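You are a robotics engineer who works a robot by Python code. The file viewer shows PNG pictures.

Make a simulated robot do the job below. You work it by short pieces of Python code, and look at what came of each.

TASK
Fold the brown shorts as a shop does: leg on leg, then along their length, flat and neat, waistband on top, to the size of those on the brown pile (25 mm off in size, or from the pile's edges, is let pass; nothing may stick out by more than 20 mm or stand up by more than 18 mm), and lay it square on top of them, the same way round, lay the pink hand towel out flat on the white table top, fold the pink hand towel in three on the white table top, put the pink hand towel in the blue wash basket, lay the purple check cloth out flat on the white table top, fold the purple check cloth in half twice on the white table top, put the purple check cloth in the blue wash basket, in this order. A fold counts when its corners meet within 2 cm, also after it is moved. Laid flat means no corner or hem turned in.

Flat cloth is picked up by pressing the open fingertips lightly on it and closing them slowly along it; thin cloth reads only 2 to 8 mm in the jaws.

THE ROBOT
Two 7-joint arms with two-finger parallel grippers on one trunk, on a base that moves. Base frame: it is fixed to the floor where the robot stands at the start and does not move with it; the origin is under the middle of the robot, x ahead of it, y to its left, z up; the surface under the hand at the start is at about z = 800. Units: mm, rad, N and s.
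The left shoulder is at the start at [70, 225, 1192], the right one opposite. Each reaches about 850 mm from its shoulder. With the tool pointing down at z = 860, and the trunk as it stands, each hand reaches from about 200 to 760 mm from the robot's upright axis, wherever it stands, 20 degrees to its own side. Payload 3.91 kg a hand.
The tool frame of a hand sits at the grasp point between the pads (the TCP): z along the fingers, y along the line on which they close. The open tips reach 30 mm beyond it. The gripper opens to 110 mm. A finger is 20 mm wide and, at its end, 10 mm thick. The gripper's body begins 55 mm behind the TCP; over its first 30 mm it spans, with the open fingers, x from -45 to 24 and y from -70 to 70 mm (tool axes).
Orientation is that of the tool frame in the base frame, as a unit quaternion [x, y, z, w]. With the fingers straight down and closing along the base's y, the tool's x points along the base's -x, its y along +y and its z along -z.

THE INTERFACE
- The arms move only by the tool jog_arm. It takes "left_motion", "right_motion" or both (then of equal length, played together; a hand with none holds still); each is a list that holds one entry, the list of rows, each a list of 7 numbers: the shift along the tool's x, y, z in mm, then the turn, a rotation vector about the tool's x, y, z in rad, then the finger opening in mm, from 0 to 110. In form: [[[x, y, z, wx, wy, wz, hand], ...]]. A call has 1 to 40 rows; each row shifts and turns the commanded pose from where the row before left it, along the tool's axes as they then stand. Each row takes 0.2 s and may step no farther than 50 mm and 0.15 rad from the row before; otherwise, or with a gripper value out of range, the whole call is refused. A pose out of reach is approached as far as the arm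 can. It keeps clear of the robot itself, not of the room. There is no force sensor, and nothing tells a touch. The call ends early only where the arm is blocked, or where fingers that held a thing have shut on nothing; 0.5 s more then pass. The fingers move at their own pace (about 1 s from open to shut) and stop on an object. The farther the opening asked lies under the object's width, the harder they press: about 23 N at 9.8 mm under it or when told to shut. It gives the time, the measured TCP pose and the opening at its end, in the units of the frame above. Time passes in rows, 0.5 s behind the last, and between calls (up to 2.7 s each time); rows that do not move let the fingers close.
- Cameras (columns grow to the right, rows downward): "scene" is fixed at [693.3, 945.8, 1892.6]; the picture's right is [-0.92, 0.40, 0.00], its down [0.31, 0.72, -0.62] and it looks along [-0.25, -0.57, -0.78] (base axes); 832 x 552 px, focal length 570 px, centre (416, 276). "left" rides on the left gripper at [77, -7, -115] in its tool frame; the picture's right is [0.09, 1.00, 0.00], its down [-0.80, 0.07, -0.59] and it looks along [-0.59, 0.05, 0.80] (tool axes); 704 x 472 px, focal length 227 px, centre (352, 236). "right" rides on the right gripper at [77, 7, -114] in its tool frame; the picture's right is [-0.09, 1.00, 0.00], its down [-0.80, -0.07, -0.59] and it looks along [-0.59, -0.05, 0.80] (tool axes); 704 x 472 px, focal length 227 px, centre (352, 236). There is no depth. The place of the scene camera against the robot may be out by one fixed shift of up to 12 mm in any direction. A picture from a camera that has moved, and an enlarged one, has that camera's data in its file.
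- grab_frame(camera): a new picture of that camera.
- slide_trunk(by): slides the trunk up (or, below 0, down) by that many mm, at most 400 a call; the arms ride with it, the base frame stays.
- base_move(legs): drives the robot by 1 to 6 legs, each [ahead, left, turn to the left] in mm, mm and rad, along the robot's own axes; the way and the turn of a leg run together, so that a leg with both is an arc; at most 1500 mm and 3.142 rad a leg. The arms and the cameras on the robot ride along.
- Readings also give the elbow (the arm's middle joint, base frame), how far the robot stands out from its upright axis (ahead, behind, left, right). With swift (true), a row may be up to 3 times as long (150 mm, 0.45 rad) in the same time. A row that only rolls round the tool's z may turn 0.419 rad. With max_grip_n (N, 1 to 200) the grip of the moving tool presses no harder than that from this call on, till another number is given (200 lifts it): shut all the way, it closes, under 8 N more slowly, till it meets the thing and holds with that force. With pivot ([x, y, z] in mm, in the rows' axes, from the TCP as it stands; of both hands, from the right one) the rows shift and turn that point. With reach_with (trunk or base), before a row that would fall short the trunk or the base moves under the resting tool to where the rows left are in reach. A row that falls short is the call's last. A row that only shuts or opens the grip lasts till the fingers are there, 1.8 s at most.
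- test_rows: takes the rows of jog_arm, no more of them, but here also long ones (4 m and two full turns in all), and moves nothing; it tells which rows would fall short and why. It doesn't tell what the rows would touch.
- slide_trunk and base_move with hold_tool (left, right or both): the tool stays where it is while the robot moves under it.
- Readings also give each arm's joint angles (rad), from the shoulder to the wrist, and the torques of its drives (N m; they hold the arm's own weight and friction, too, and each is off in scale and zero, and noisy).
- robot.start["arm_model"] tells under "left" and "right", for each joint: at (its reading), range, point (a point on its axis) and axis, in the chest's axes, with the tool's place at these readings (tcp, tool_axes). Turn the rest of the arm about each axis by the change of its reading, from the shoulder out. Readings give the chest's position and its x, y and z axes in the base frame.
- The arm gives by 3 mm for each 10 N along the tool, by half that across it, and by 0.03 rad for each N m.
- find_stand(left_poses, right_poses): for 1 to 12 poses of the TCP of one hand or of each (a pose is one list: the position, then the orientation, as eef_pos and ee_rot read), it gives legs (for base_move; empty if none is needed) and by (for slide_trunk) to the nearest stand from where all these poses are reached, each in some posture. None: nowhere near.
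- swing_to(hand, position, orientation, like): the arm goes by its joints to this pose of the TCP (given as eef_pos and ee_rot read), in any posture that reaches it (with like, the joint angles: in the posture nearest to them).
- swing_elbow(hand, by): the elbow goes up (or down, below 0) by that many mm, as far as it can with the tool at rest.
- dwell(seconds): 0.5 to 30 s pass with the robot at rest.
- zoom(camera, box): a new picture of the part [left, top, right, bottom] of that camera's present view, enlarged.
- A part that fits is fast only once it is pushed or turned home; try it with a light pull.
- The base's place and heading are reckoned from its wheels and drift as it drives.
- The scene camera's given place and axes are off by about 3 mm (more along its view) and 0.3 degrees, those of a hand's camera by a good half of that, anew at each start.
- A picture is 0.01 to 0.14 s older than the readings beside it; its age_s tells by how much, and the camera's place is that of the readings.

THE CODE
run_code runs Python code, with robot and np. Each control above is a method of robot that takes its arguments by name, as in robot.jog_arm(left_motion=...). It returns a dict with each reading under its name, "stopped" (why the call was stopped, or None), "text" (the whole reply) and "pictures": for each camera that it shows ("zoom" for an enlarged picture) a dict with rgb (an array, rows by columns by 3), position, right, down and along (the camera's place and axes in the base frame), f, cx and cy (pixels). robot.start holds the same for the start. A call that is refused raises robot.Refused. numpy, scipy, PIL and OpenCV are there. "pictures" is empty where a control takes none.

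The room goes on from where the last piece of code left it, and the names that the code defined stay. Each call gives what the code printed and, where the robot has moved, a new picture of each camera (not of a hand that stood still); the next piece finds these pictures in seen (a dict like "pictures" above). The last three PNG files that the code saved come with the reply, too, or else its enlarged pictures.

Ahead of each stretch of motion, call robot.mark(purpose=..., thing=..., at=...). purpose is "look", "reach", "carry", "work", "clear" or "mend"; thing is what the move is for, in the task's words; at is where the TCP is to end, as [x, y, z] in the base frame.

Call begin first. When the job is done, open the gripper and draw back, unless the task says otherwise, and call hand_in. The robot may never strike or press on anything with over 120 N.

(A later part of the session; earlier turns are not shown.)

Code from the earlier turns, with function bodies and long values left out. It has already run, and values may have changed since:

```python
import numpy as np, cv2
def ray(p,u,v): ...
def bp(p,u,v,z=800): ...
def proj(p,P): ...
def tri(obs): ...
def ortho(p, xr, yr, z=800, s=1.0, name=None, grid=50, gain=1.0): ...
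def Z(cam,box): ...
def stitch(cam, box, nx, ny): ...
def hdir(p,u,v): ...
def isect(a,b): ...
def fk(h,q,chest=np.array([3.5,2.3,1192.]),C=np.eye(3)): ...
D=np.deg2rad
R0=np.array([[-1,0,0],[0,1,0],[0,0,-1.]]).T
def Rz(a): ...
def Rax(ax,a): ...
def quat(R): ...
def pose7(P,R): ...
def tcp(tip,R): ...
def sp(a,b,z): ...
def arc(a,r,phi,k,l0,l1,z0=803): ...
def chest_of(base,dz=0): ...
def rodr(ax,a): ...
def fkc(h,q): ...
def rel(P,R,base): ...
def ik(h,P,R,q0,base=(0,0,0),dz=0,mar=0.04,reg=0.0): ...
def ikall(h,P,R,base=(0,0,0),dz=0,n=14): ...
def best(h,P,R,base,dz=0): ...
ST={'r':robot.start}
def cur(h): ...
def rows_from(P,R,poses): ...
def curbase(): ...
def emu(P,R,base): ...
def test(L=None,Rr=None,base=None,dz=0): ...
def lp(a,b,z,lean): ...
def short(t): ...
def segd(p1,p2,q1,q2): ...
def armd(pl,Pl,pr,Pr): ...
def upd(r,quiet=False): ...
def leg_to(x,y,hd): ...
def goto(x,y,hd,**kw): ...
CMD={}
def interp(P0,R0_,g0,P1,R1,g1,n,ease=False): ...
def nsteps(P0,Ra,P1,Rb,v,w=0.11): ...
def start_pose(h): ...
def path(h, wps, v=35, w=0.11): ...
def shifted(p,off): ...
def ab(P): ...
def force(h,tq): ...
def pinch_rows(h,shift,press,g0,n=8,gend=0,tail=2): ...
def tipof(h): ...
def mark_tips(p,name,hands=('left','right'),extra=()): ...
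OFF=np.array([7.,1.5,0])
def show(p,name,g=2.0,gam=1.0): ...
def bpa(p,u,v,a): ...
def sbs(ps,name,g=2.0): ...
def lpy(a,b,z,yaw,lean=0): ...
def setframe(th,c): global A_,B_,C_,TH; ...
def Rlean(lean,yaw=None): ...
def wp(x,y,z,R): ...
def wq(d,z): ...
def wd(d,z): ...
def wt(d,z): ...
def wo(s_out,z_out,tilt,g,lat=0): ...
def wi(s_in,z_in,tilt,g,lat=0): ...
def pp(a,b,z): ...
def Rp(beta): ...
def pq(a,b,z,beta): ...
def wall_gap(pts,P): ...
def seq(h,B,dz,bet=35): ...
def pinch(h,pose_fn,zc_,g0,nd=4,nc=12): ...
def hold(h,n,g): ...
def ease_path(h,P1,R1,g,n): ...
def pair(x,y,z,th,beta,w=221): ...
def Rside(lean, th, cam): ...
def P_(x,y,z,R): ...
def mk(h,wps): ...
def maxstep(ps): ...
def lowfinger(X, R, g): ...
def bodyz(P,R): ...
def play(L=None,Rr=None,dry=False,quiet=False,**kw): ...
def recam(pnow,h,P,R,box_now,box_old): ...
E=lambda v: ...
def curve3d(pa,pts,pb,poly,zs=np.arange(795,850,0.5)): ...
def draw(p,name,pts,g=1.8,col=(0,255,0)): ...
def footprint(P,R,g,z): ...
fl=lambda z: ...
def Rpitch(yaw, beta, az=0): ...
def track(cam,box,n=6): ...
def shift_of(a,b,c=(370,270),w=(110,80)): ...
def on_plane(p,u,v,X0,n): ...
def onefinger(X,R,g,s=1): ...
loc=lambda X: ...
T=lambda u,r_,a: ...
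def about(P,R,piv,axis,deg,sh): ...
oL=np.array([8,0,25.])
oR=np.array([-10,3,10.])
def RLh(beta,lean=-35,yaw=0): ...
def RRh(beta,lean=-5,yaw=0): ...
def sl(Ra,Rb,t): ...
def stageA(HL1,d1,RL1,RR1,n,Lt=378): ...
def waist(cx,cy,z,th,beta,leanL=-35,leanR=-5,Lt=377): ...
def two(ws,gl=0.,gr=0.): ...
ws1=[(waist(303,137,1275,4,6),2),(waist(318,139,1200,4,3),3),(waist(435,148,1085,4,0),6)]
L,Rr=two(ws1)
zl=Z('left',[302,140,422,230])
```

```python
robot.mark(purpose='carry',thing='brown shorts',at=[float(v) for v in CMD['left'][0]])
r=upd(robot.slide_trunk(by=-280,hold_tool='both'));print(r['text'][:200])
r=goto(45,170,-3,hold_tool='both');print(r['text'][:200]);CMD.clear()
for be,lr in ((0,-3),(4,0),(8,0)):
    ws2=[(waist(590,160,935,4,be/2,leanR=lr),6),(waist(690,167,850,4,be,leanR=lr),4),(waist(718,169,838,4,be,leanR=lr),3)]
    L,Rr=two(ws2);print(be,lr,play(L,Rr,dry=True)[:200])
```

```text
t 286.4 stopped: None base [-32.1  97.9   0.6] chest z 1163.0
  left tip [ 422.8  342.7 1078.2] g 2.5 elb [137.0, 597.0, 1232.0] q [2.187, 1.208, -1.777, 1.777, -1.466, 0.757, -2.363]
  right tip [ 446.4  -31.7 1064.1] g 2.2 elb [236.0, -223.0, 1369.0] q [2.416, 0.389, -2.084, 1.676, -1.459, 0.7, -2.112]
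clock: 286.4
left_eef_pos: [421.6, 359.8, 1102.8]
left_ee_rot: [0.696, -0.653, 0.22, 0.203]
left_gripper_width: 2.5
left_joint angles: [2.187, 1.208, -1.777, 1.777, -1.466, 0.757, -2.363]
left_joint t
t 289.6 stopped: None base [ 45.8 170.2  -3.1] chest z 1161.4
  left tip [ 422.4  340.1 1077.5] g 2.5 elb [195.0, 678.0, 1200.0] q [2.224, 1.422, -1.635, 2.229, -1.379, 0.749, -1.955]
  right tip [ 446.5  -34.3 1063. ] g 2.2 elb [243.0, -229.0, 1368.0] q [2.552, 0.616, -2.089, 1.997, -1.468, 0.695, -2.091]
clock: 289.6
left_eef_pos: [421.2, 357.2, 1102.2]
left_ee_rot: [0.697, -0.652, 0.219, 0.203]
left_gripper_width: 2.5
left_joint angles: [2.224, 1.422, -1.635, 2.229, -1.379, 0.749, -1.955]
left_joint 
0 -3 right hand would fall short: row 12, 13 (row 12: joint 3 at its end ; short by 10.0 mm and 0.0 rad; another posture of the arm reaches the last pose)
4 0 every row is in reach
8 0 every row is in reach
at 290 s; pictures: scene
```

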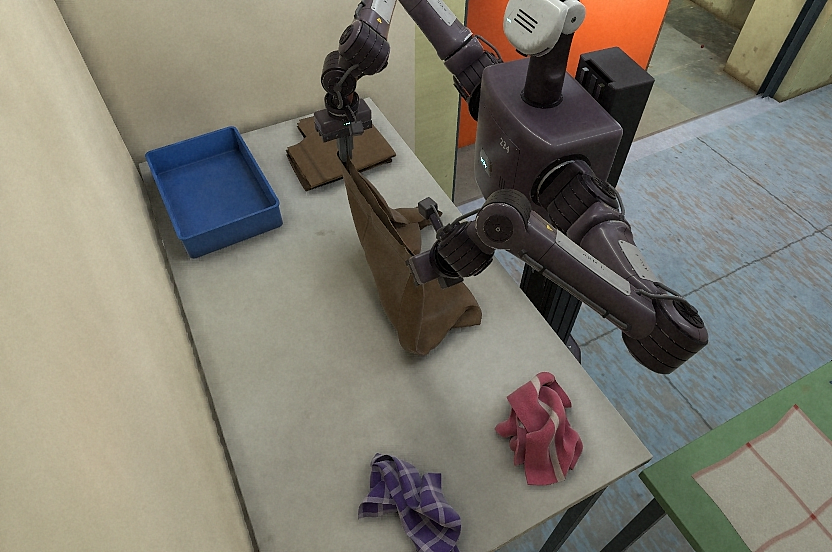

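```python
ws2=[(waist(585,158,945,4,2,leanR=0),6),(waist(675,165,872,4,4,leanR=0),4),(waist(712,168,856,4,4,leanR=0),3)]
L,Rr=two(ws2);print(play(L,Rr,dry=True)[:200])
robot.mark(purpose='carry',thing='brown shorts',at=[float(v) for v in L[-1][0]])
r=play(L,Rr)
ortho(shifted(seen['scene'],OFF) if False else shifted(robot.grab_frame(camera='scene')['pictures']['scene'],OFF),(130,800),(-250,560),z=805,s=1.0,name='o.png',gain=1.7);
```

```text
every row is in reach
t 295.1 stopped: None base [ 45.9 170.2  -3.1] chest z 1162.0
  left tip [699.1 359.5 848. ] g 2.9 elb [373.0, 560.0, 1172.0] q [1.644, 0.728, -1.97, 1.068, -0.857, 0.696, -2.484]
  right tip [722.4 -11.4 836.4] g 2.2 elb [402.0, -59.0, 1183.0] q [1.689, -0.021, -2.395, 0.564, -1.082, 0.71, -2.522]
    left err [ 0.  -0.3  0.6] [ 0.1  0.1 -0.2]
    right err [-0.5 -1.3  0.5] [0.1 0.  0.2]
at 295 s; pictures: scene, right, left, o.png
```

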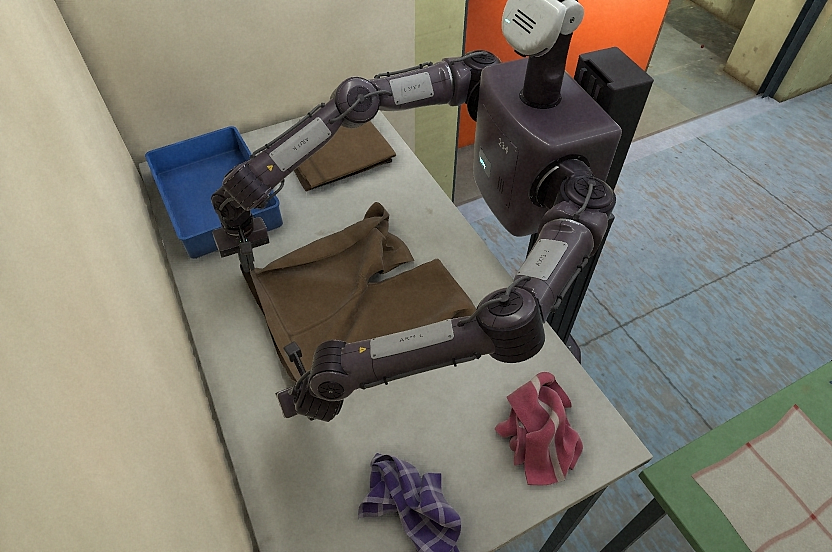

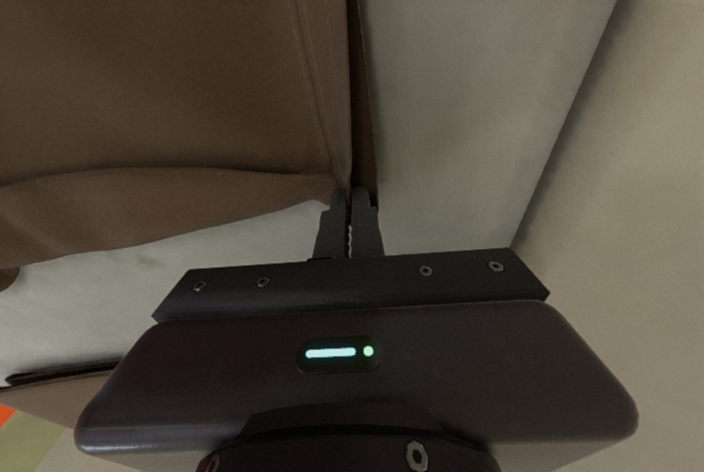

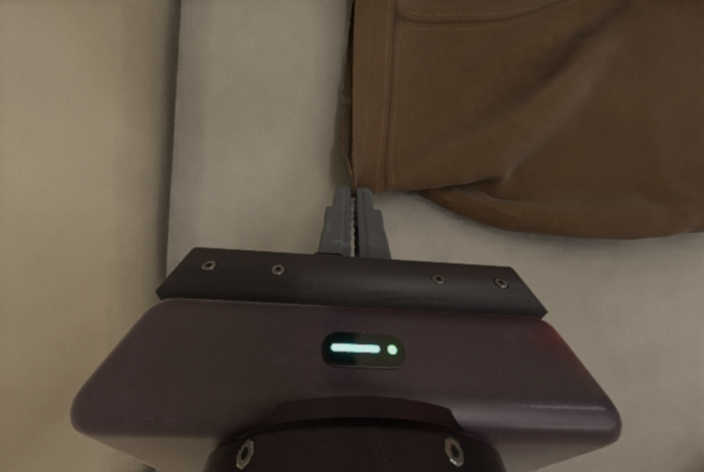

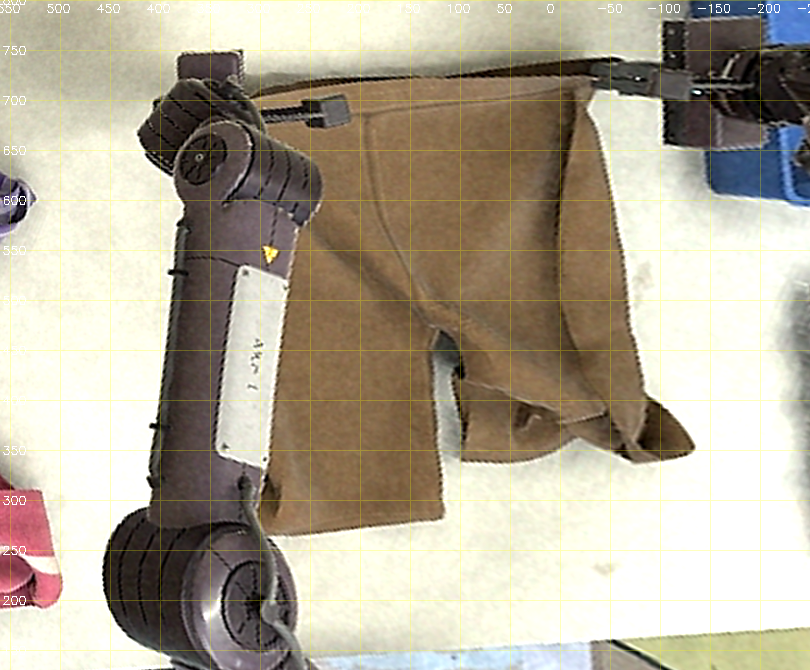

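```python
Pl,Rl=CMD['left'];Pr,Rr0=CMD['right']
L=path('left',[(Pl+np.array([6,0,-8]),Rl,12,1),(Pl+np.array([10,0,-8]),Rl,30,2),(Pl+np.array([10,14,30]),Rl,36,2),(*P_(560,400,960,RLh(5,-10,4)),44,6)])
Rr=path('right',[(Pr+np.array([-4,2,-2]),Rr0,12,1),(Pr+np.array([-6,5,-2]),Rr0,16,2),(Pr+np.array([-6,6,36]),Rr0,16,3),(Pr+np.array([-10,-5,50]),Rr0,20,2)])
print(play(L,Rr+[Rr[-1]]*(len(L)-len(Rr)),dry=True))
robot.mark(purpose='clear',thing='brown shorts',at=[float(v) for v in L[-1][0]])
r=play(L,Rr)
zr=Z('right',[262,100,442,240]);show(zr,'zr.png',2.2)
zs=shifted(Z('scene',[225,235,315,325]),OFF);show(zs,'zs.png',2.0)
```

```text
every row is in reach
t 299.4 stopped: None base [ 45.9 170.2  -3.1] chest z 1162.0
  left tip [561.  397.3 959.6] g 43.9 elb [293.0, 620.0, 1255.0] q [2.169, 0.991, -2.058, 1.82, -1.312, 0.344, -2.203]
  right tip [712.5 -15.7 886.9] g 20.2 elb [395.0, -82.0, 1224.0] q [1.822, 0.061, -2.323, 0.726, -1.154, 0.67, -2.52]
    left err [ 0.9 -2.6 -0.4] [-0.1 -0.2 -0. ]
    right err [-0.4 -0.6  1. ] [ 0.2 -0.  -0.1]
at 299 s; pictures: scene, right, left, zr.png, zs.png
```

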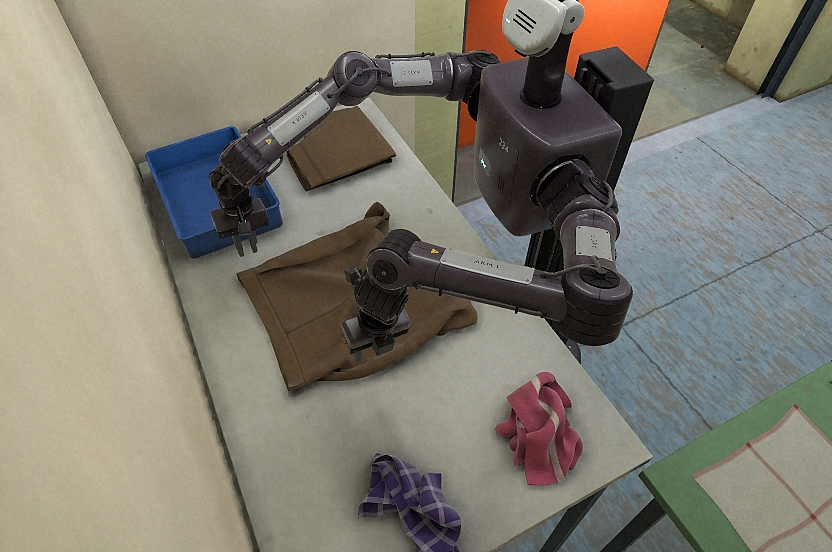

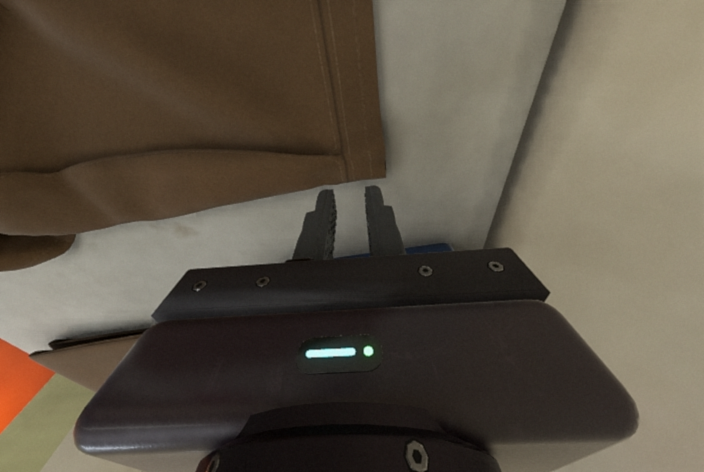

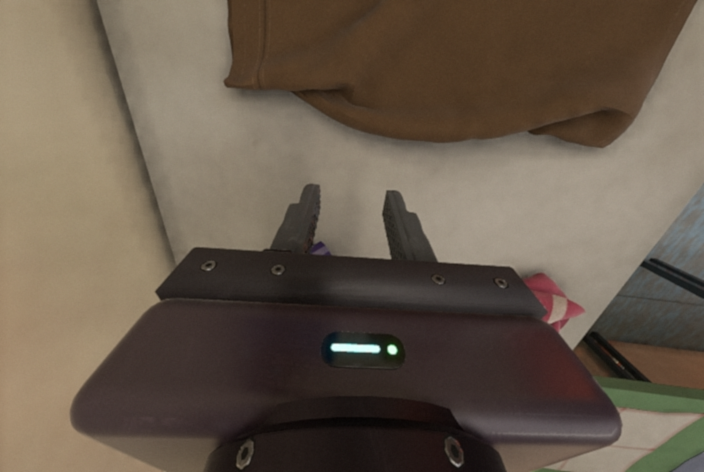

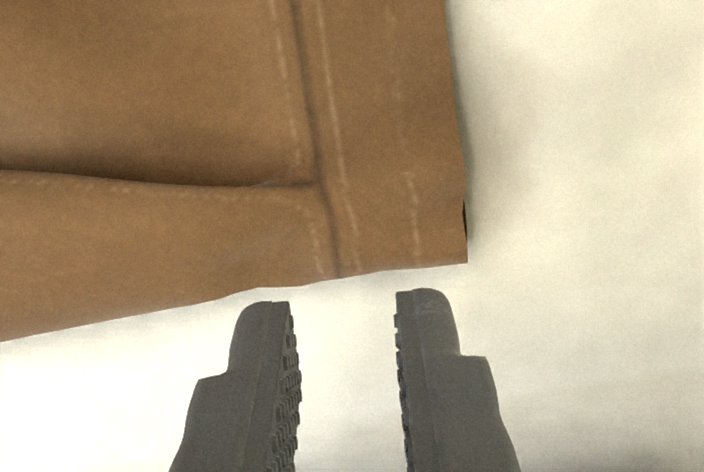

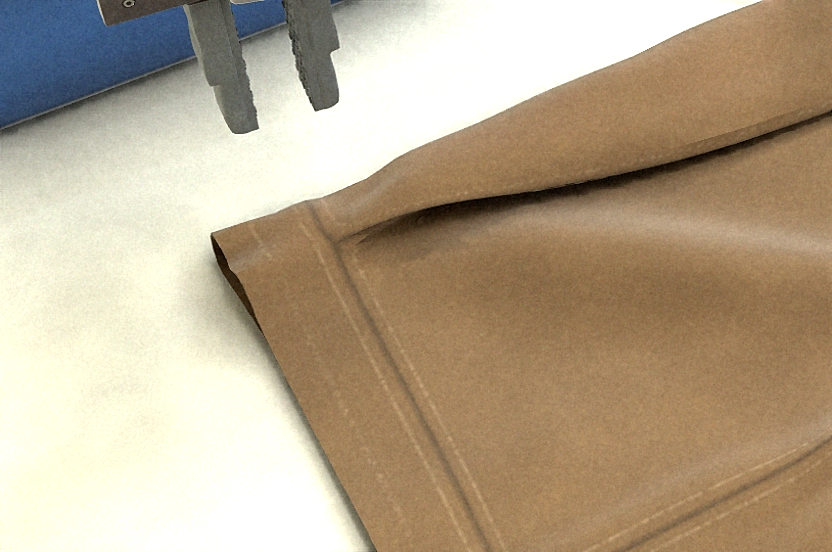

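```python
zl=Z('left',[200,30,380,160]);show(zl,'zl.png',2.2)
zl2=Z('left',[490,50,690,170]);show(zl2,'zl2.png',2.2)
ql=robot.grab_frame(camera='left')['pictures']['left']
print('R hem corner',bp(ql,605,147,803).round(),'R waist',bp(ql,224,84,806).round())
qr=robot.grab_frame(camera='right')['pictures']['right'];print('L waist',bp(qr,385,177,803).round(),'seam base',bp(qr,344,155,810).round())
for dz in (0,60,130):
  for B in (None,(-10,170,-3)):
    print(dz,B,short(test([(*P_(300,340,900,Rz(94)@R0),40),(*P_(275,335,801,Rz(94)@R0),40),(*P_(240,440,830,Rz(94)@R0),40)],[(*P_(380,-80,930,Rz(-86)@R0),40),(*P_(345,-120,801,Rz(-86)@R0),40),(*P_(280,-170,830,Rz(-86)@R0),40)],base=B,dz=dz))[:250])
```

```text
R hem corner [275. 327. 803.] R waist [737. 330. 806.]
L waist [754. -31. 803.] seam base [712.  -4. 810.]
0 None left hand would fall short: row 1, 2, 3 (row 1: joint 4, 5 at its end ; short by 68.0 mm and 0.052 rad; the last pose is in reach with the trunk moved by 100.0 mm)
0 (-10, 170, -3) left hand would fall short: row 3 (row 3: joint 4, 5 at its end ; short by 80.0 mm and 0.0 rad; the last pose is in reach with the trunk moved by 50.0 mm)
60 None left hand would fall short: row 1, 2, 3 (row 1: joint 4, 5 at its end ; short by 59.0 mm and 0.052 rad; the last pose is in reach with the trunk moved by 50.0 mm)
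60 (-10, 170, -3) every row is in reach
130 None every row is in reach
130 (-10, 170, -3) every row is in reach
at 299 s; pictures: scene, zl.png, zl2.png
```

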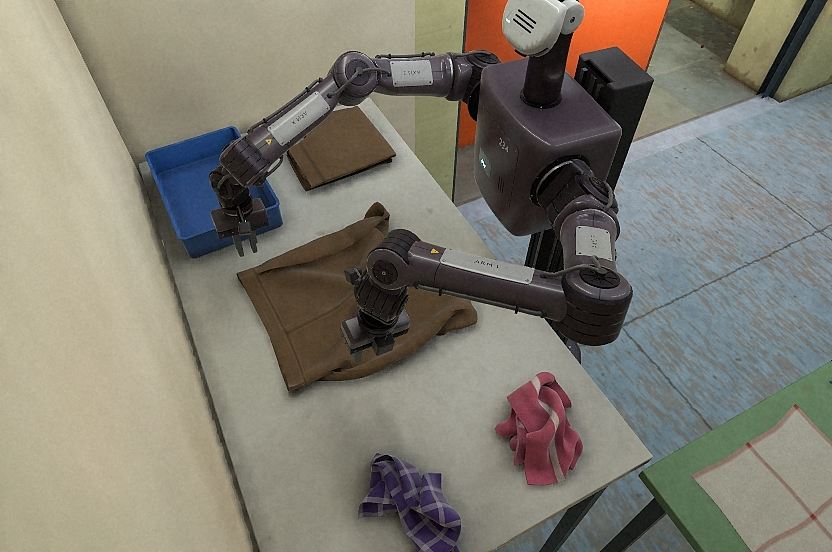

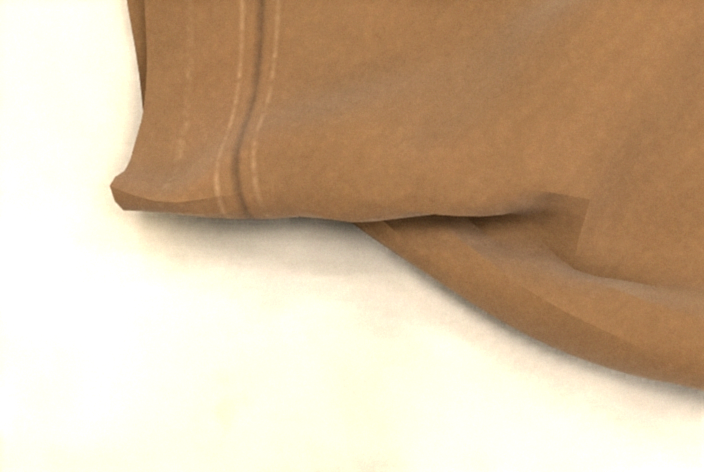

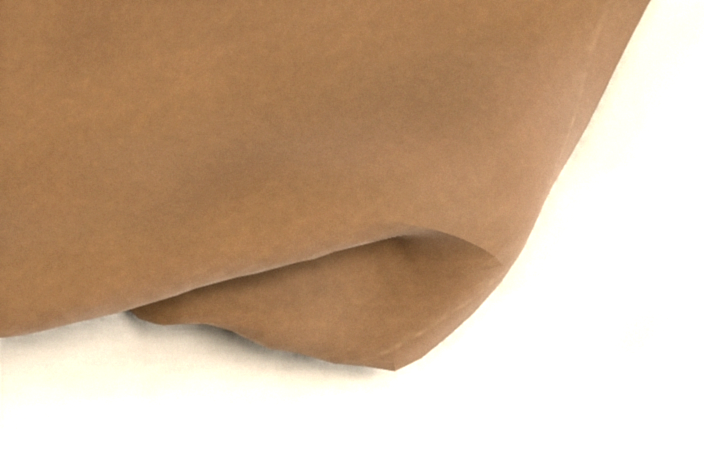

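```python
robot.mark(purpose='reach',thing='brown shorts',at=[300.,350.,940.])
r=upd(robot.slide_trunk(by=130),True);CMD.clear()
RLv=Rz(94)@R0;RRv=Rz(-86)@R0
L=ease_path('left',*P_(300,375,900,RLv),50,13);Rr=ease_path('right',*P_(350,-125,915,RRv),50,13)
print(maxstep(L),maxstep(Rr),play(L,Rr,dry=True))
r=play(L,Rr)
S=shifted(robot.grab_frame(camera='scene')['pictures']['scene'],OFF)
ortho(S,(130,800),(-250,560),z=805,s=1.0,name='o.png',gain=1.7);
```

```text
(np.float64(0.019), np.float64(30.8)) (np.float64(0.007), np.float64(37.4)) every row is in reach
t 305.3 stopped: None base [ 45.9 170.2  -3.1] chest z 1290.1
  left tip [299.  375.6 901.1] g 50.0 elb [285.0, 643.0, 1299.0] q [1.714, 1.124, -2.234, 2.51, -1.187, -0.386, -1.724]
  right tip [ 347.9 -126.4  915.8] g 49.0 elb [195.0, -347.0, 1311.0] q [1.869, 1.25, -2.236, 2.3, -1.222, -0.182, -2.279]
    left err [-1.   0.5  1.1] [ 0.2  0.  -0. ]
    right err [-2.1 -1.3  0.8] [-0.2  0.1  0.1]
at 305 s; pictures: scene, right, left, o.png
```

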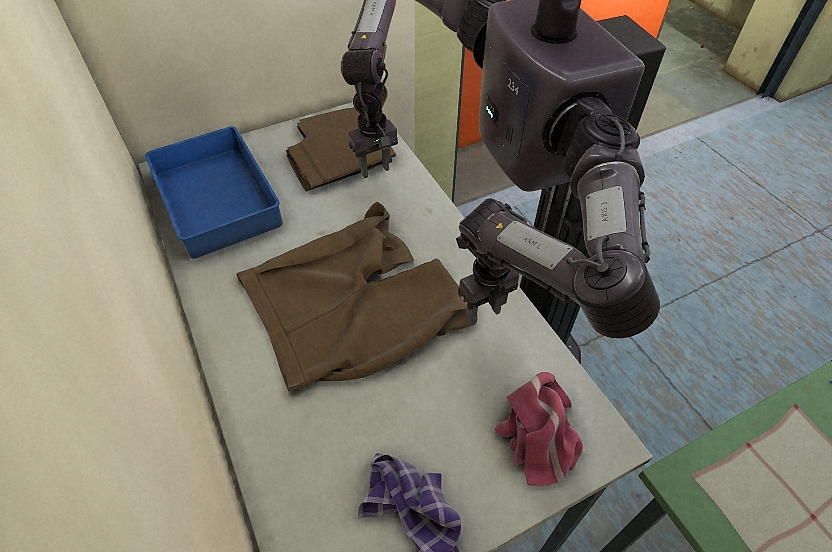

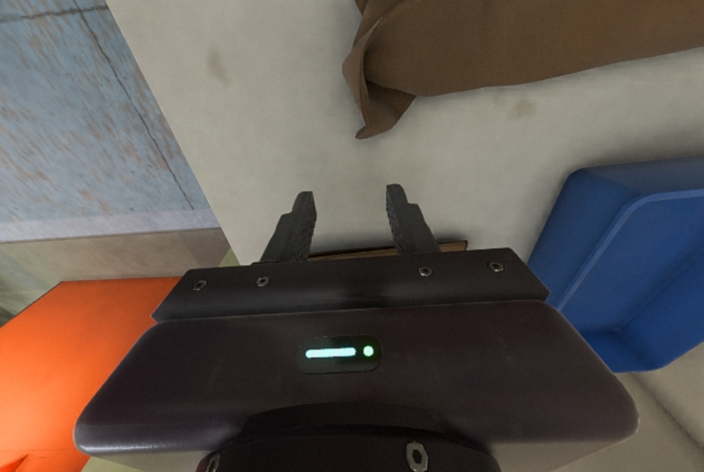

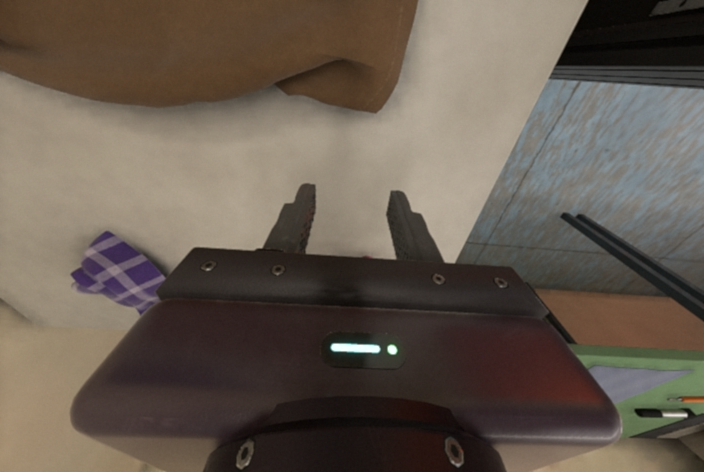

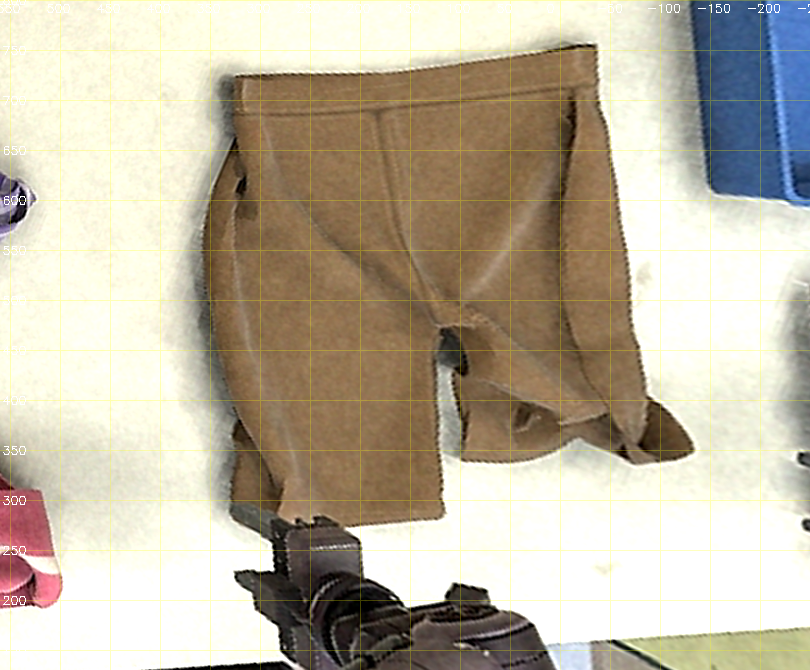

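```python
zl=Z('left',[255,25,425,139]);show(zl,'zl.png',2.4)
zr=Z('right',[290,0,500,150]);show(zr,'zr.png',2.6)
zs=shifted(Z('scene',[335,190,490,345]),OFF);show(zs,'zs.png',2.2)
```

```text
at 305 s; pictures: zl.png, zr.png, zs.png
```

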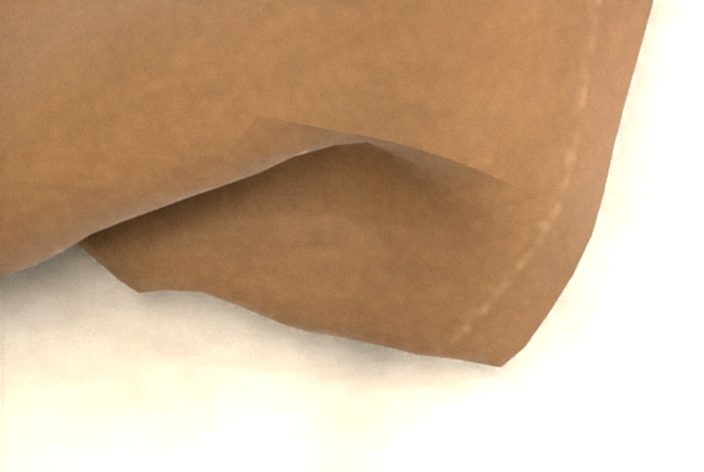

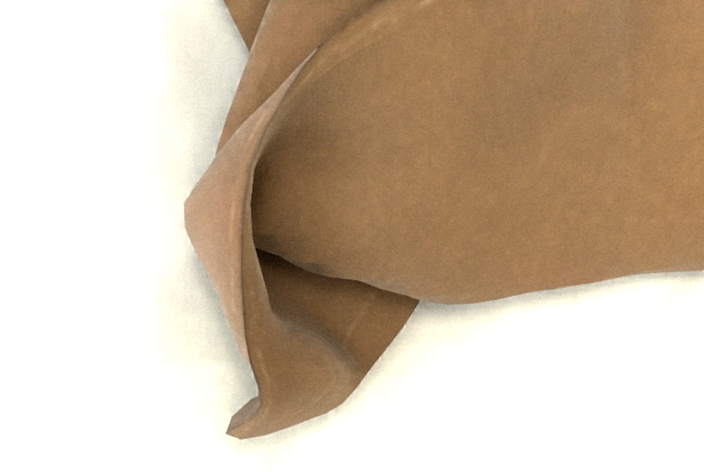

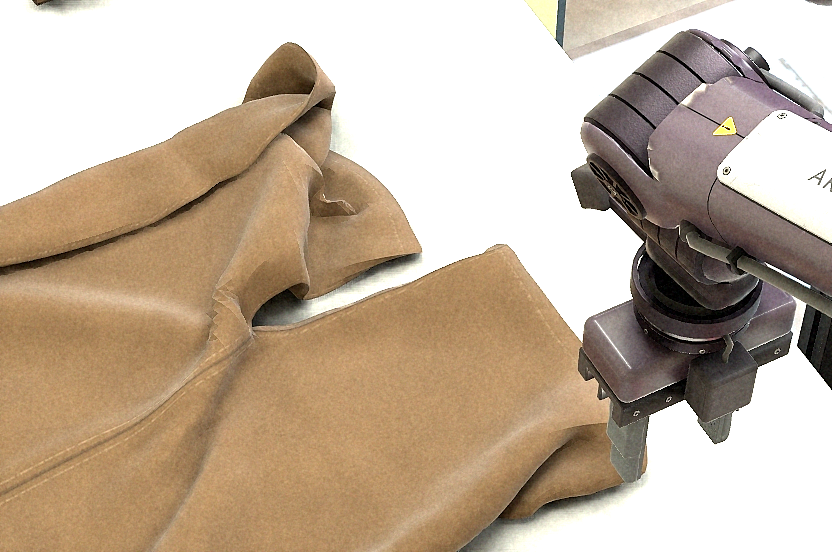

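```python
zs2=shifted(Z('scene',[355,195,400,235]),OFF);show(zs2,'zs2.png',2.4)
print('tip',tri([(zr,228,432),(zs,290,43)]),'elbow',tri([(zr,185,210),(zs,335,93)]),'hem',tri([(zr,340,405),(zs,250,82)]))
print('bump',tri([(zl,365,143),(zs,603,424)]),'fold corner',tri([(zl,500,366),(zs,647,470)]),'fold pt',tri([(zl,140,292),(zs,512,520)]))
mark_tips(zs,'mt.png',hands=('left',))
zr2=Z('right',[335,75,425,145]);show(zr2,'zr.png',3.0)
```

```text
tip (array([ 355.17, -103.37,  831.29]), [np.float64(2.8), np.float64(2.8)]) elbow (array([342.87, -48.61, 824.78]), [np.float64(1.1), np.float64(1.1)]) hem (array([ 391.  , -101.12,  806.42]), [np.float64(1.5), np.float64(1.5)])
bump (array([309.68, 301.11, 841.04]), [np.float64(9.2), np.float64(9.2)]) fold corner (array([281.77, 330.31, 809.06]), [np.float64(1.4), np.float64(1.4)]) fold pt (array([369.03, 326.95, 797.37]), [np.float64(4.5), np.float64(4.5)])
at 305 s; pictures: zs2.png, mt.png, zr.png
```

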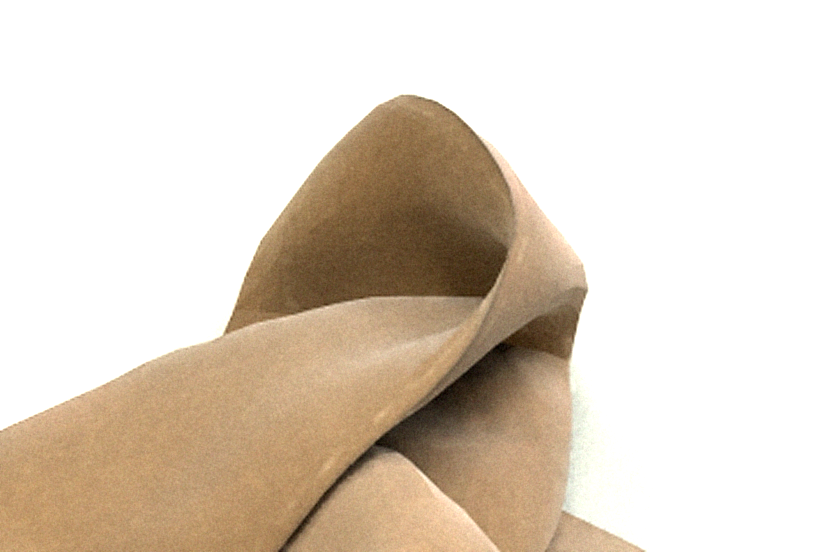

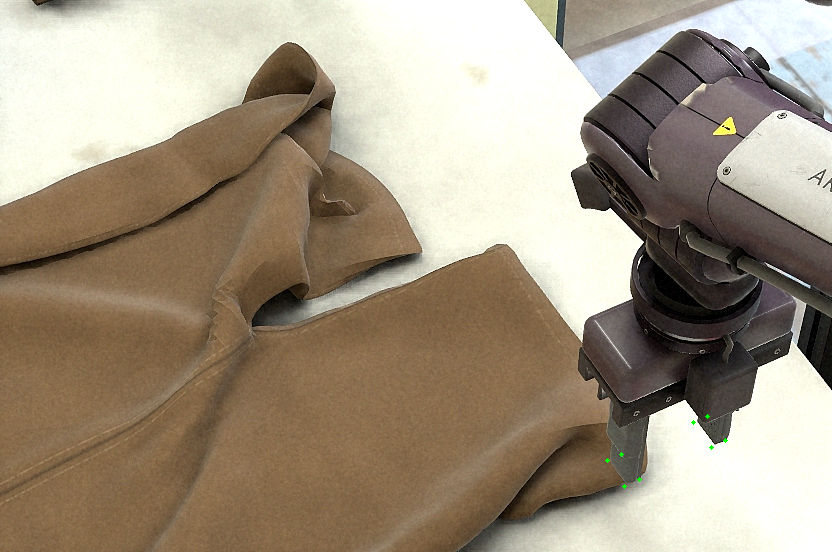

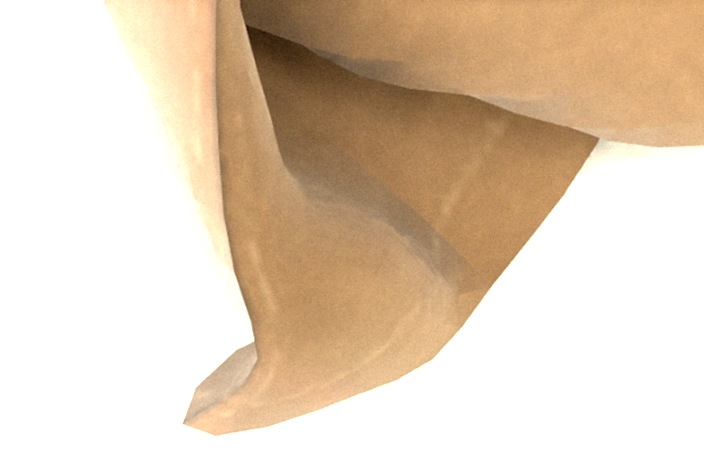

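```python
curve3d(zr2,[(187,421),(225,400),(256,360),(243,300),(222,220),(217,100),(215,20)],zs2,[(370,110),(405,96),(450,108),(490,145),(512,190),(510,250),(485,300),(440,380),(380,440)],zs=np.arange(800,880,0.5))
curve3d(zr2,[(215,434),(300,415),(400,380),(440,350),(500,270),(595,143)],zs2,[(405,96),(370,112),(320,165),(262,240),(225,335)],zs=np.arange(795,880,0.5))
print('R ridge');curve3d(zl,[(10,272),(100,233),(200,195),(300,157),(365,143),(450,165)],zs,[(420,580),(470,545),(510,500),(550,455),(575,430),(605,423)],zs=np.arange(795,880,0.5))
```

```text
(187, 421) [ 352.6 -102.9  829. ] 0.3
(225, 400) [357.8 -98.6 836. ] 0.6
(256, 360) [361.5 -92.  844. ] 0.1
(243, 300) [359.6 -84.2 848.5] 0.2
(222, 220) [356.8 -75.1 851. ] 0.5
(217, 100) [357.1 -65.3 815.5] 0.3
(215, 20) [355.9 -55.3 853. ] 0.2
(215, 434) [ 356.5 -104.1  831.5] 11.6
(300, 415) [ 368.4 -101.5  832.5] 0.1
(400, 380) [ 384.  -100.2  818.5] 0.7
(440, 350) [389.7 -96.6 817. ] 0.4
(500, 270) [395.5 -84.8 826.5] 0.8
(595, 143) [406.2 -70.2 826.5] 0.1
R ridge
(10, 272) [388.6 328.2 813.5] 0.2
(100, 233) [369.4 318.3 815. ] 0.0
(200, 195) [348.8 308.6 819. ] 0.1
(300, 157) [329.8 299.6 821.5] 0.2
(365, 143) [317.7 295.6 825.5] 0.2
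(450, 165) [301.6 296.4 826. ] 0.1
at 305 s; pictures: none, as the robot has not moved
```

```python
RL2=Rz(194)@R0;RRv=Rz(-88)@R0
L=path('left',[(*P_(312,310,880,Rz(160)@R0),58,8),(*P_(316,283,845,RL2),58,5),(*P_(316,283,810.5,RL2),58,3)])
L+=[(L[-1][0],RL2,float(g)) for g in (46,34,22,10,0,0,0)]
Rr=path('right',[(*P_(359,-94,880,RRv),30,8),(*P_(360,-90,858,RRv),30,5),(*P_(360,-90,826,RRv),30,3)])
Rr+=[(Rr[-1][0],RRv,float(g)) for g in (24,17,10,4,0,0,0)]
print(maxstep(L),maxstep(Rr),play(L,Rr,dry=True))
robot.mark(purpose='reach',thing='brown shorts',at=[float(v) for v in L[-1][0]])
r=play(L,Rr)
```

```text
(np.float64(0.144), np.float64(11.5)) (np.float64(0.004), np.float64(10.7)) every row is in reach
t 317.5 stopped: None base [ 45.9 170.2  -3.1] chest z 1291.2
  left tip [315.7 283.7 811.2] g 4.7 elb [375.0, 542.0, 1221.0] q [1.325, 0.651, -2.086, 2.154, -1.1, -0.52, 0.162]
  right tip [358.8 -89.9 826.9] g 2.2 elb [259.0, -317.0, 1270.0] q [1.51, 1.016, -2.166, 2.1, -1.007, -0.34, -2.239]
    left err [-0.2  0.5  0.7] [0.3 0.2 0.1]
    right err [-1.1  0.1  0.9] [-0.   0.2  0.1]
at 317 s; pictures: scene, right, left
```

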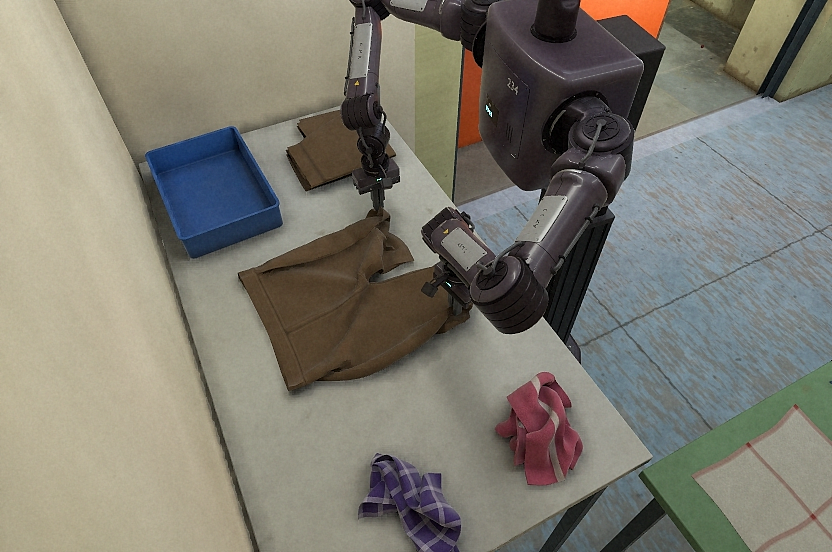

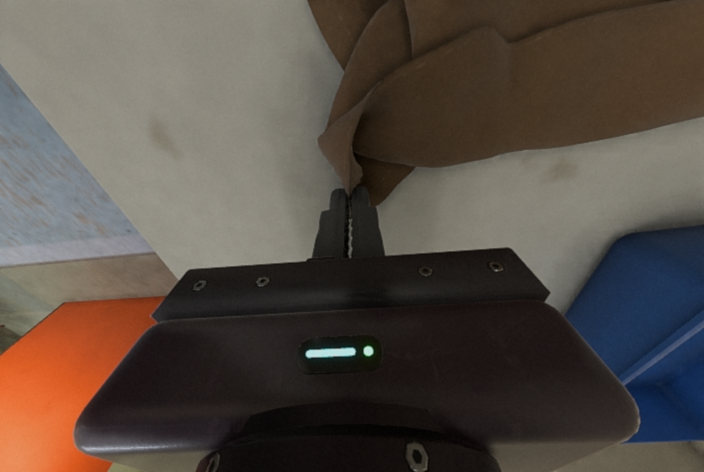

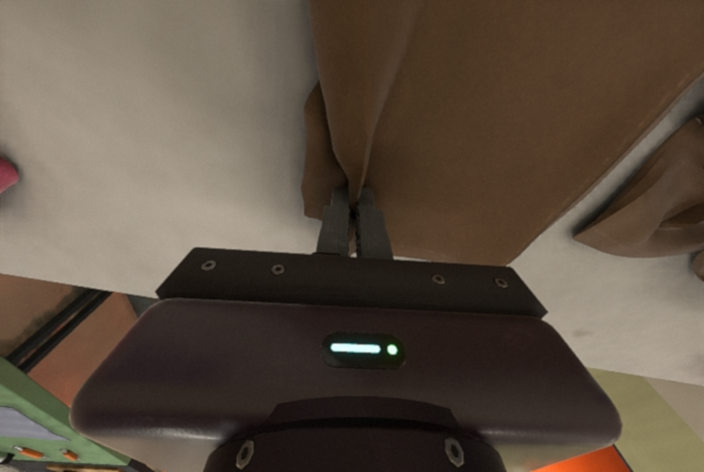

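```python
RL3=Rside(25,10,-1);RR3=Rside(15,4,-1)
L=path('left',[(*P_(312,283,870,RL2),0,3),(*P_(305,280,955,RL3),0,9)])
Rr=path('right',[(*P_(348,-95,870,Rz(-108)@R0),0,3),(*P_(300,-140,940,RR3),0,9)])
res=play(L,Rr,dry=True);print(maxstep(L),maxstep(Rr),res)
if res.startswith('every'):
    robot.mark(purpose='mend',thing='brown shorts',at=[float(v) for v in L[-1][0]])
    r=play(L,Rr)
    zs=shifted(Z('scene',[300,170,520,390]),OFF);show(zs,'zs.png',2.0)
```

```text
(np.float64(0.049), np.float64(19.9)) (np.float64(0.135), np.float64(15.3)) every row is in reach
t 320.9 stopped: None base [ 45.9 170.2  -3.1] chest z 1290.5
  left tip [303.5 279.8 955.6] g 4.7 elb [419.0, 391.0, 1363.0] q [1.845, 0.124, -2.032, 2.234, -1.414, 0.246, 0.661]
  right tip [ 298.4 -140.4  941.2] g 2.2 elb [60.0, -359.0, 1279.0] q [1.707, 1.719, -1.967, 2.372, -1.274, 0.026, -1.07]
    left err [-1.4 -0.3  0.5] [0.3 0.3 0. ]
    right err [-1.5 -0.4  1.2] [-0.1  0.2  0.1]
at 321 s; pictures: scene, right, left, zs.png
```

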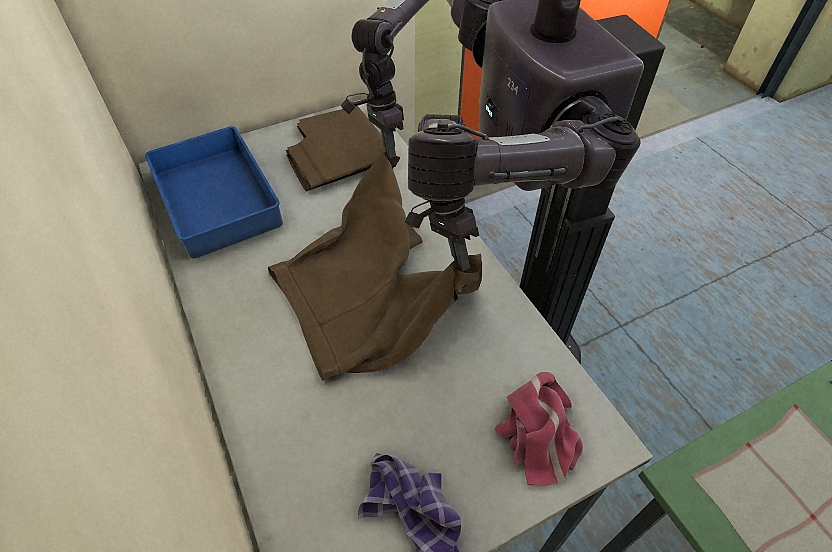

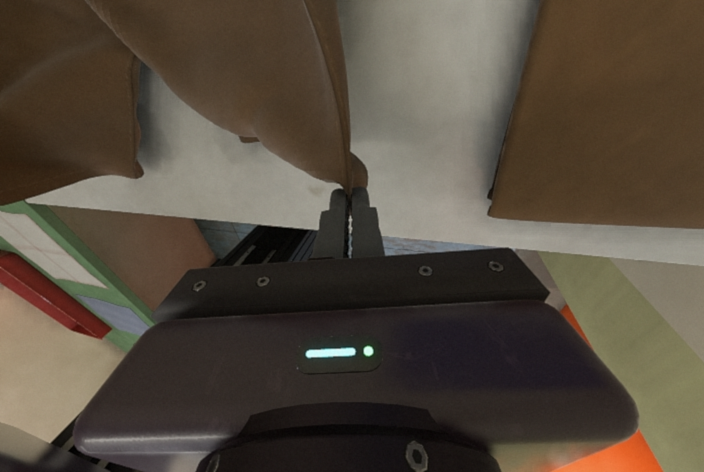

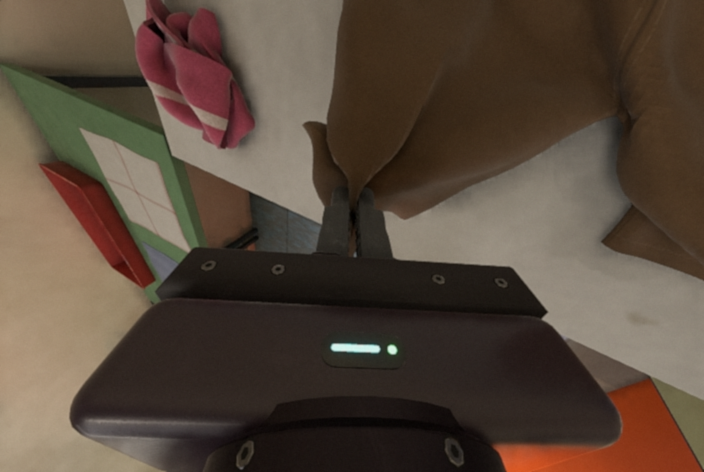

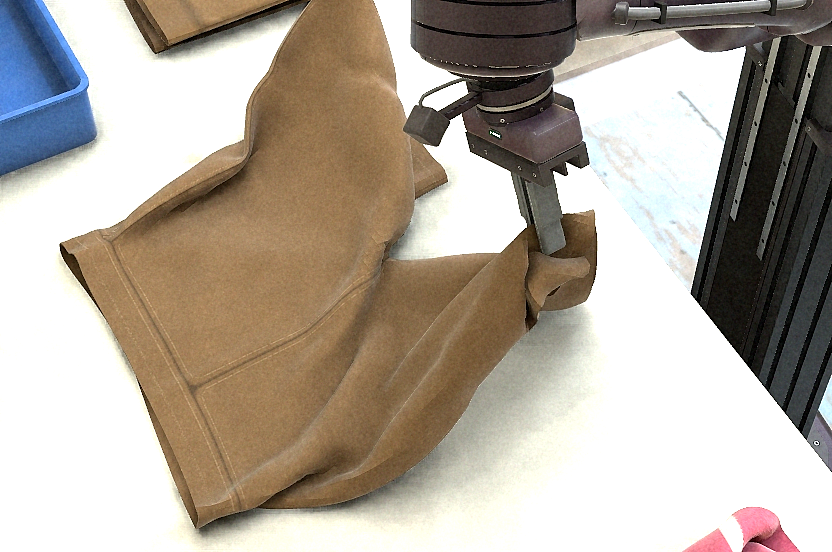

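```python
zs=shifted(Z('scene',[425,240,500,315]),OFF);show(zs,'zs.png',2.4)
zl=Z('left',[270,90,450,240]);show(zl,'zl.png',2.6)
zr=Z('right',[0,0,260,230]);show(zr,'zr.png',2.6)
```

```text
at 321 s; pictures: zs.png, zl.png, zr.png
```

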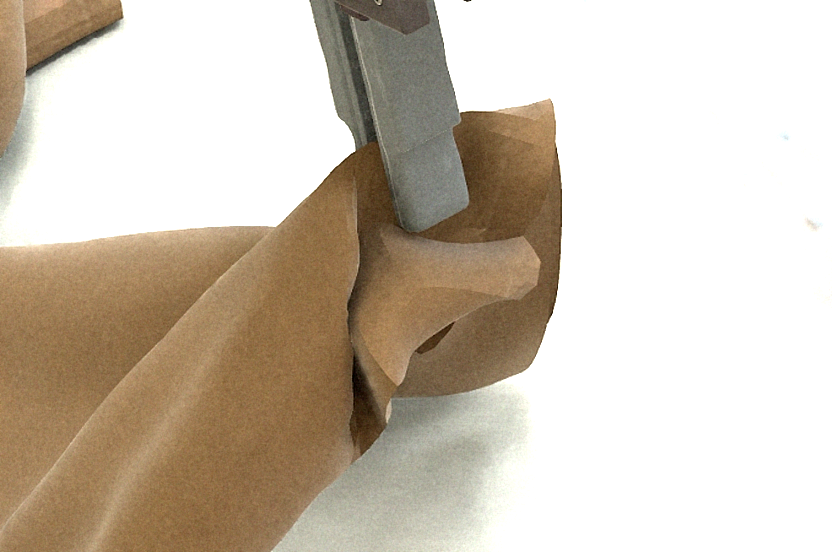

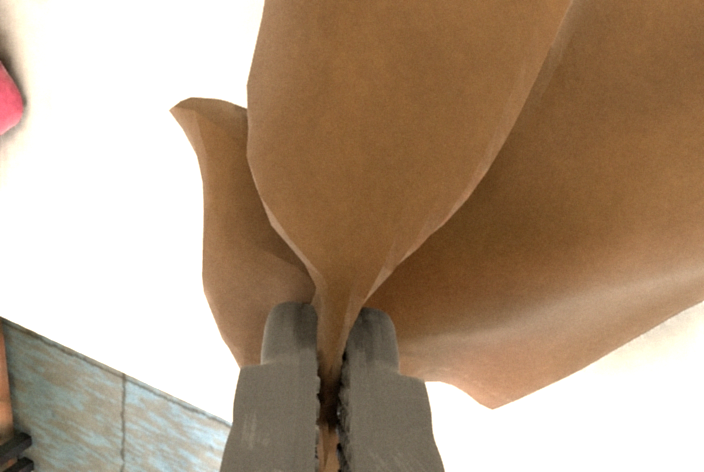

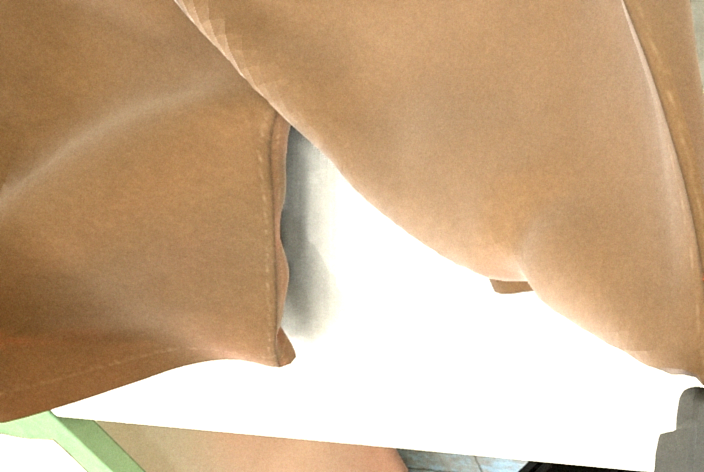

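```python
for y,lean in ((175,38),(190,30),(170,25)):
    RL4=Rside(lean,8,-1)
    L=path('left',[(*P_(310,215,915,Rside((25+lean)/2,9,-1)),0,3),(*P_(305,y,858,RL4),0,4)])
    Rr=path('right',[(*P_(292,-168,900,Rside(25,4,-1)),0,7)])
    print(y,lean,play(L,Rr,dry=True)[:200])
```

```text
175 38 left hand would fall short: row 6, 7 (row 6: the arm would meet the robot's body; short by 18.0 mm and 0.035 rad; the last pose is in reach with the trunk moved by 150.0 mm)
190 30 every row is in reach
170 25 every row is in reach
at 321 s; pictures: scene
```

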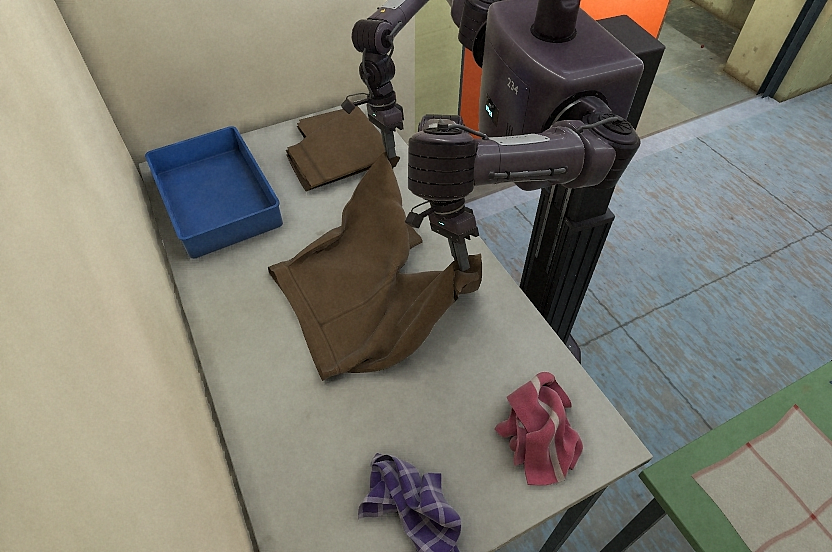

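```python
RL4=Rside(28,8,-1)
L=path('left',[(*P_(312,210,918,Rside(26,9,-1)),0,3),(*P_(308,175,870,RL4),0,3)])
Rr=path('right',[(*P_(292,-168,905,Rside(25,4,-1)),0,6)])
res=play(L,Rr,dry=True);print(res)
if res.startswith('every'):
    robot.mark(purpose='mend',thing='brown shorts',at=[float(v) for v in L[-1][0]])
    r=play(L,Rr)
    zs=shifted(Z('scene',[330,220,500,390]),OFF);show(zs,'zs.png',2.2)
    zl=Z('left',[180,20,450,240]);show(zl,'zl.png',2.4)
```

```text
every row is in reach
t 323.2 stopped: None base [ 45.9 170.2  -3.1] chest z 1291.2
  left tip [307.7 174.4 870.4] g 4.3 elb [396.0, 254.0, 1312.0] q [1.688, -0.351, -2.196, 1.719, -1.297, 0.307, 0.597]
  right tip [ 290.5 -168.6  906.1] g 2.2 elb [36.0, -355.0, 1279.0] q [1.63, 1.798, -2.051, 2.168, -1.133, 0.182, -1.374]
    left err [-0.3 -0.7  0.4] [ 0.1  0.  -0.1]
    right err [-1.5 -0.7  1.1] [ 0.1 -0.1  0.2]
at 323 s; pictures: scene, right, left, zs.png, zl.png
```

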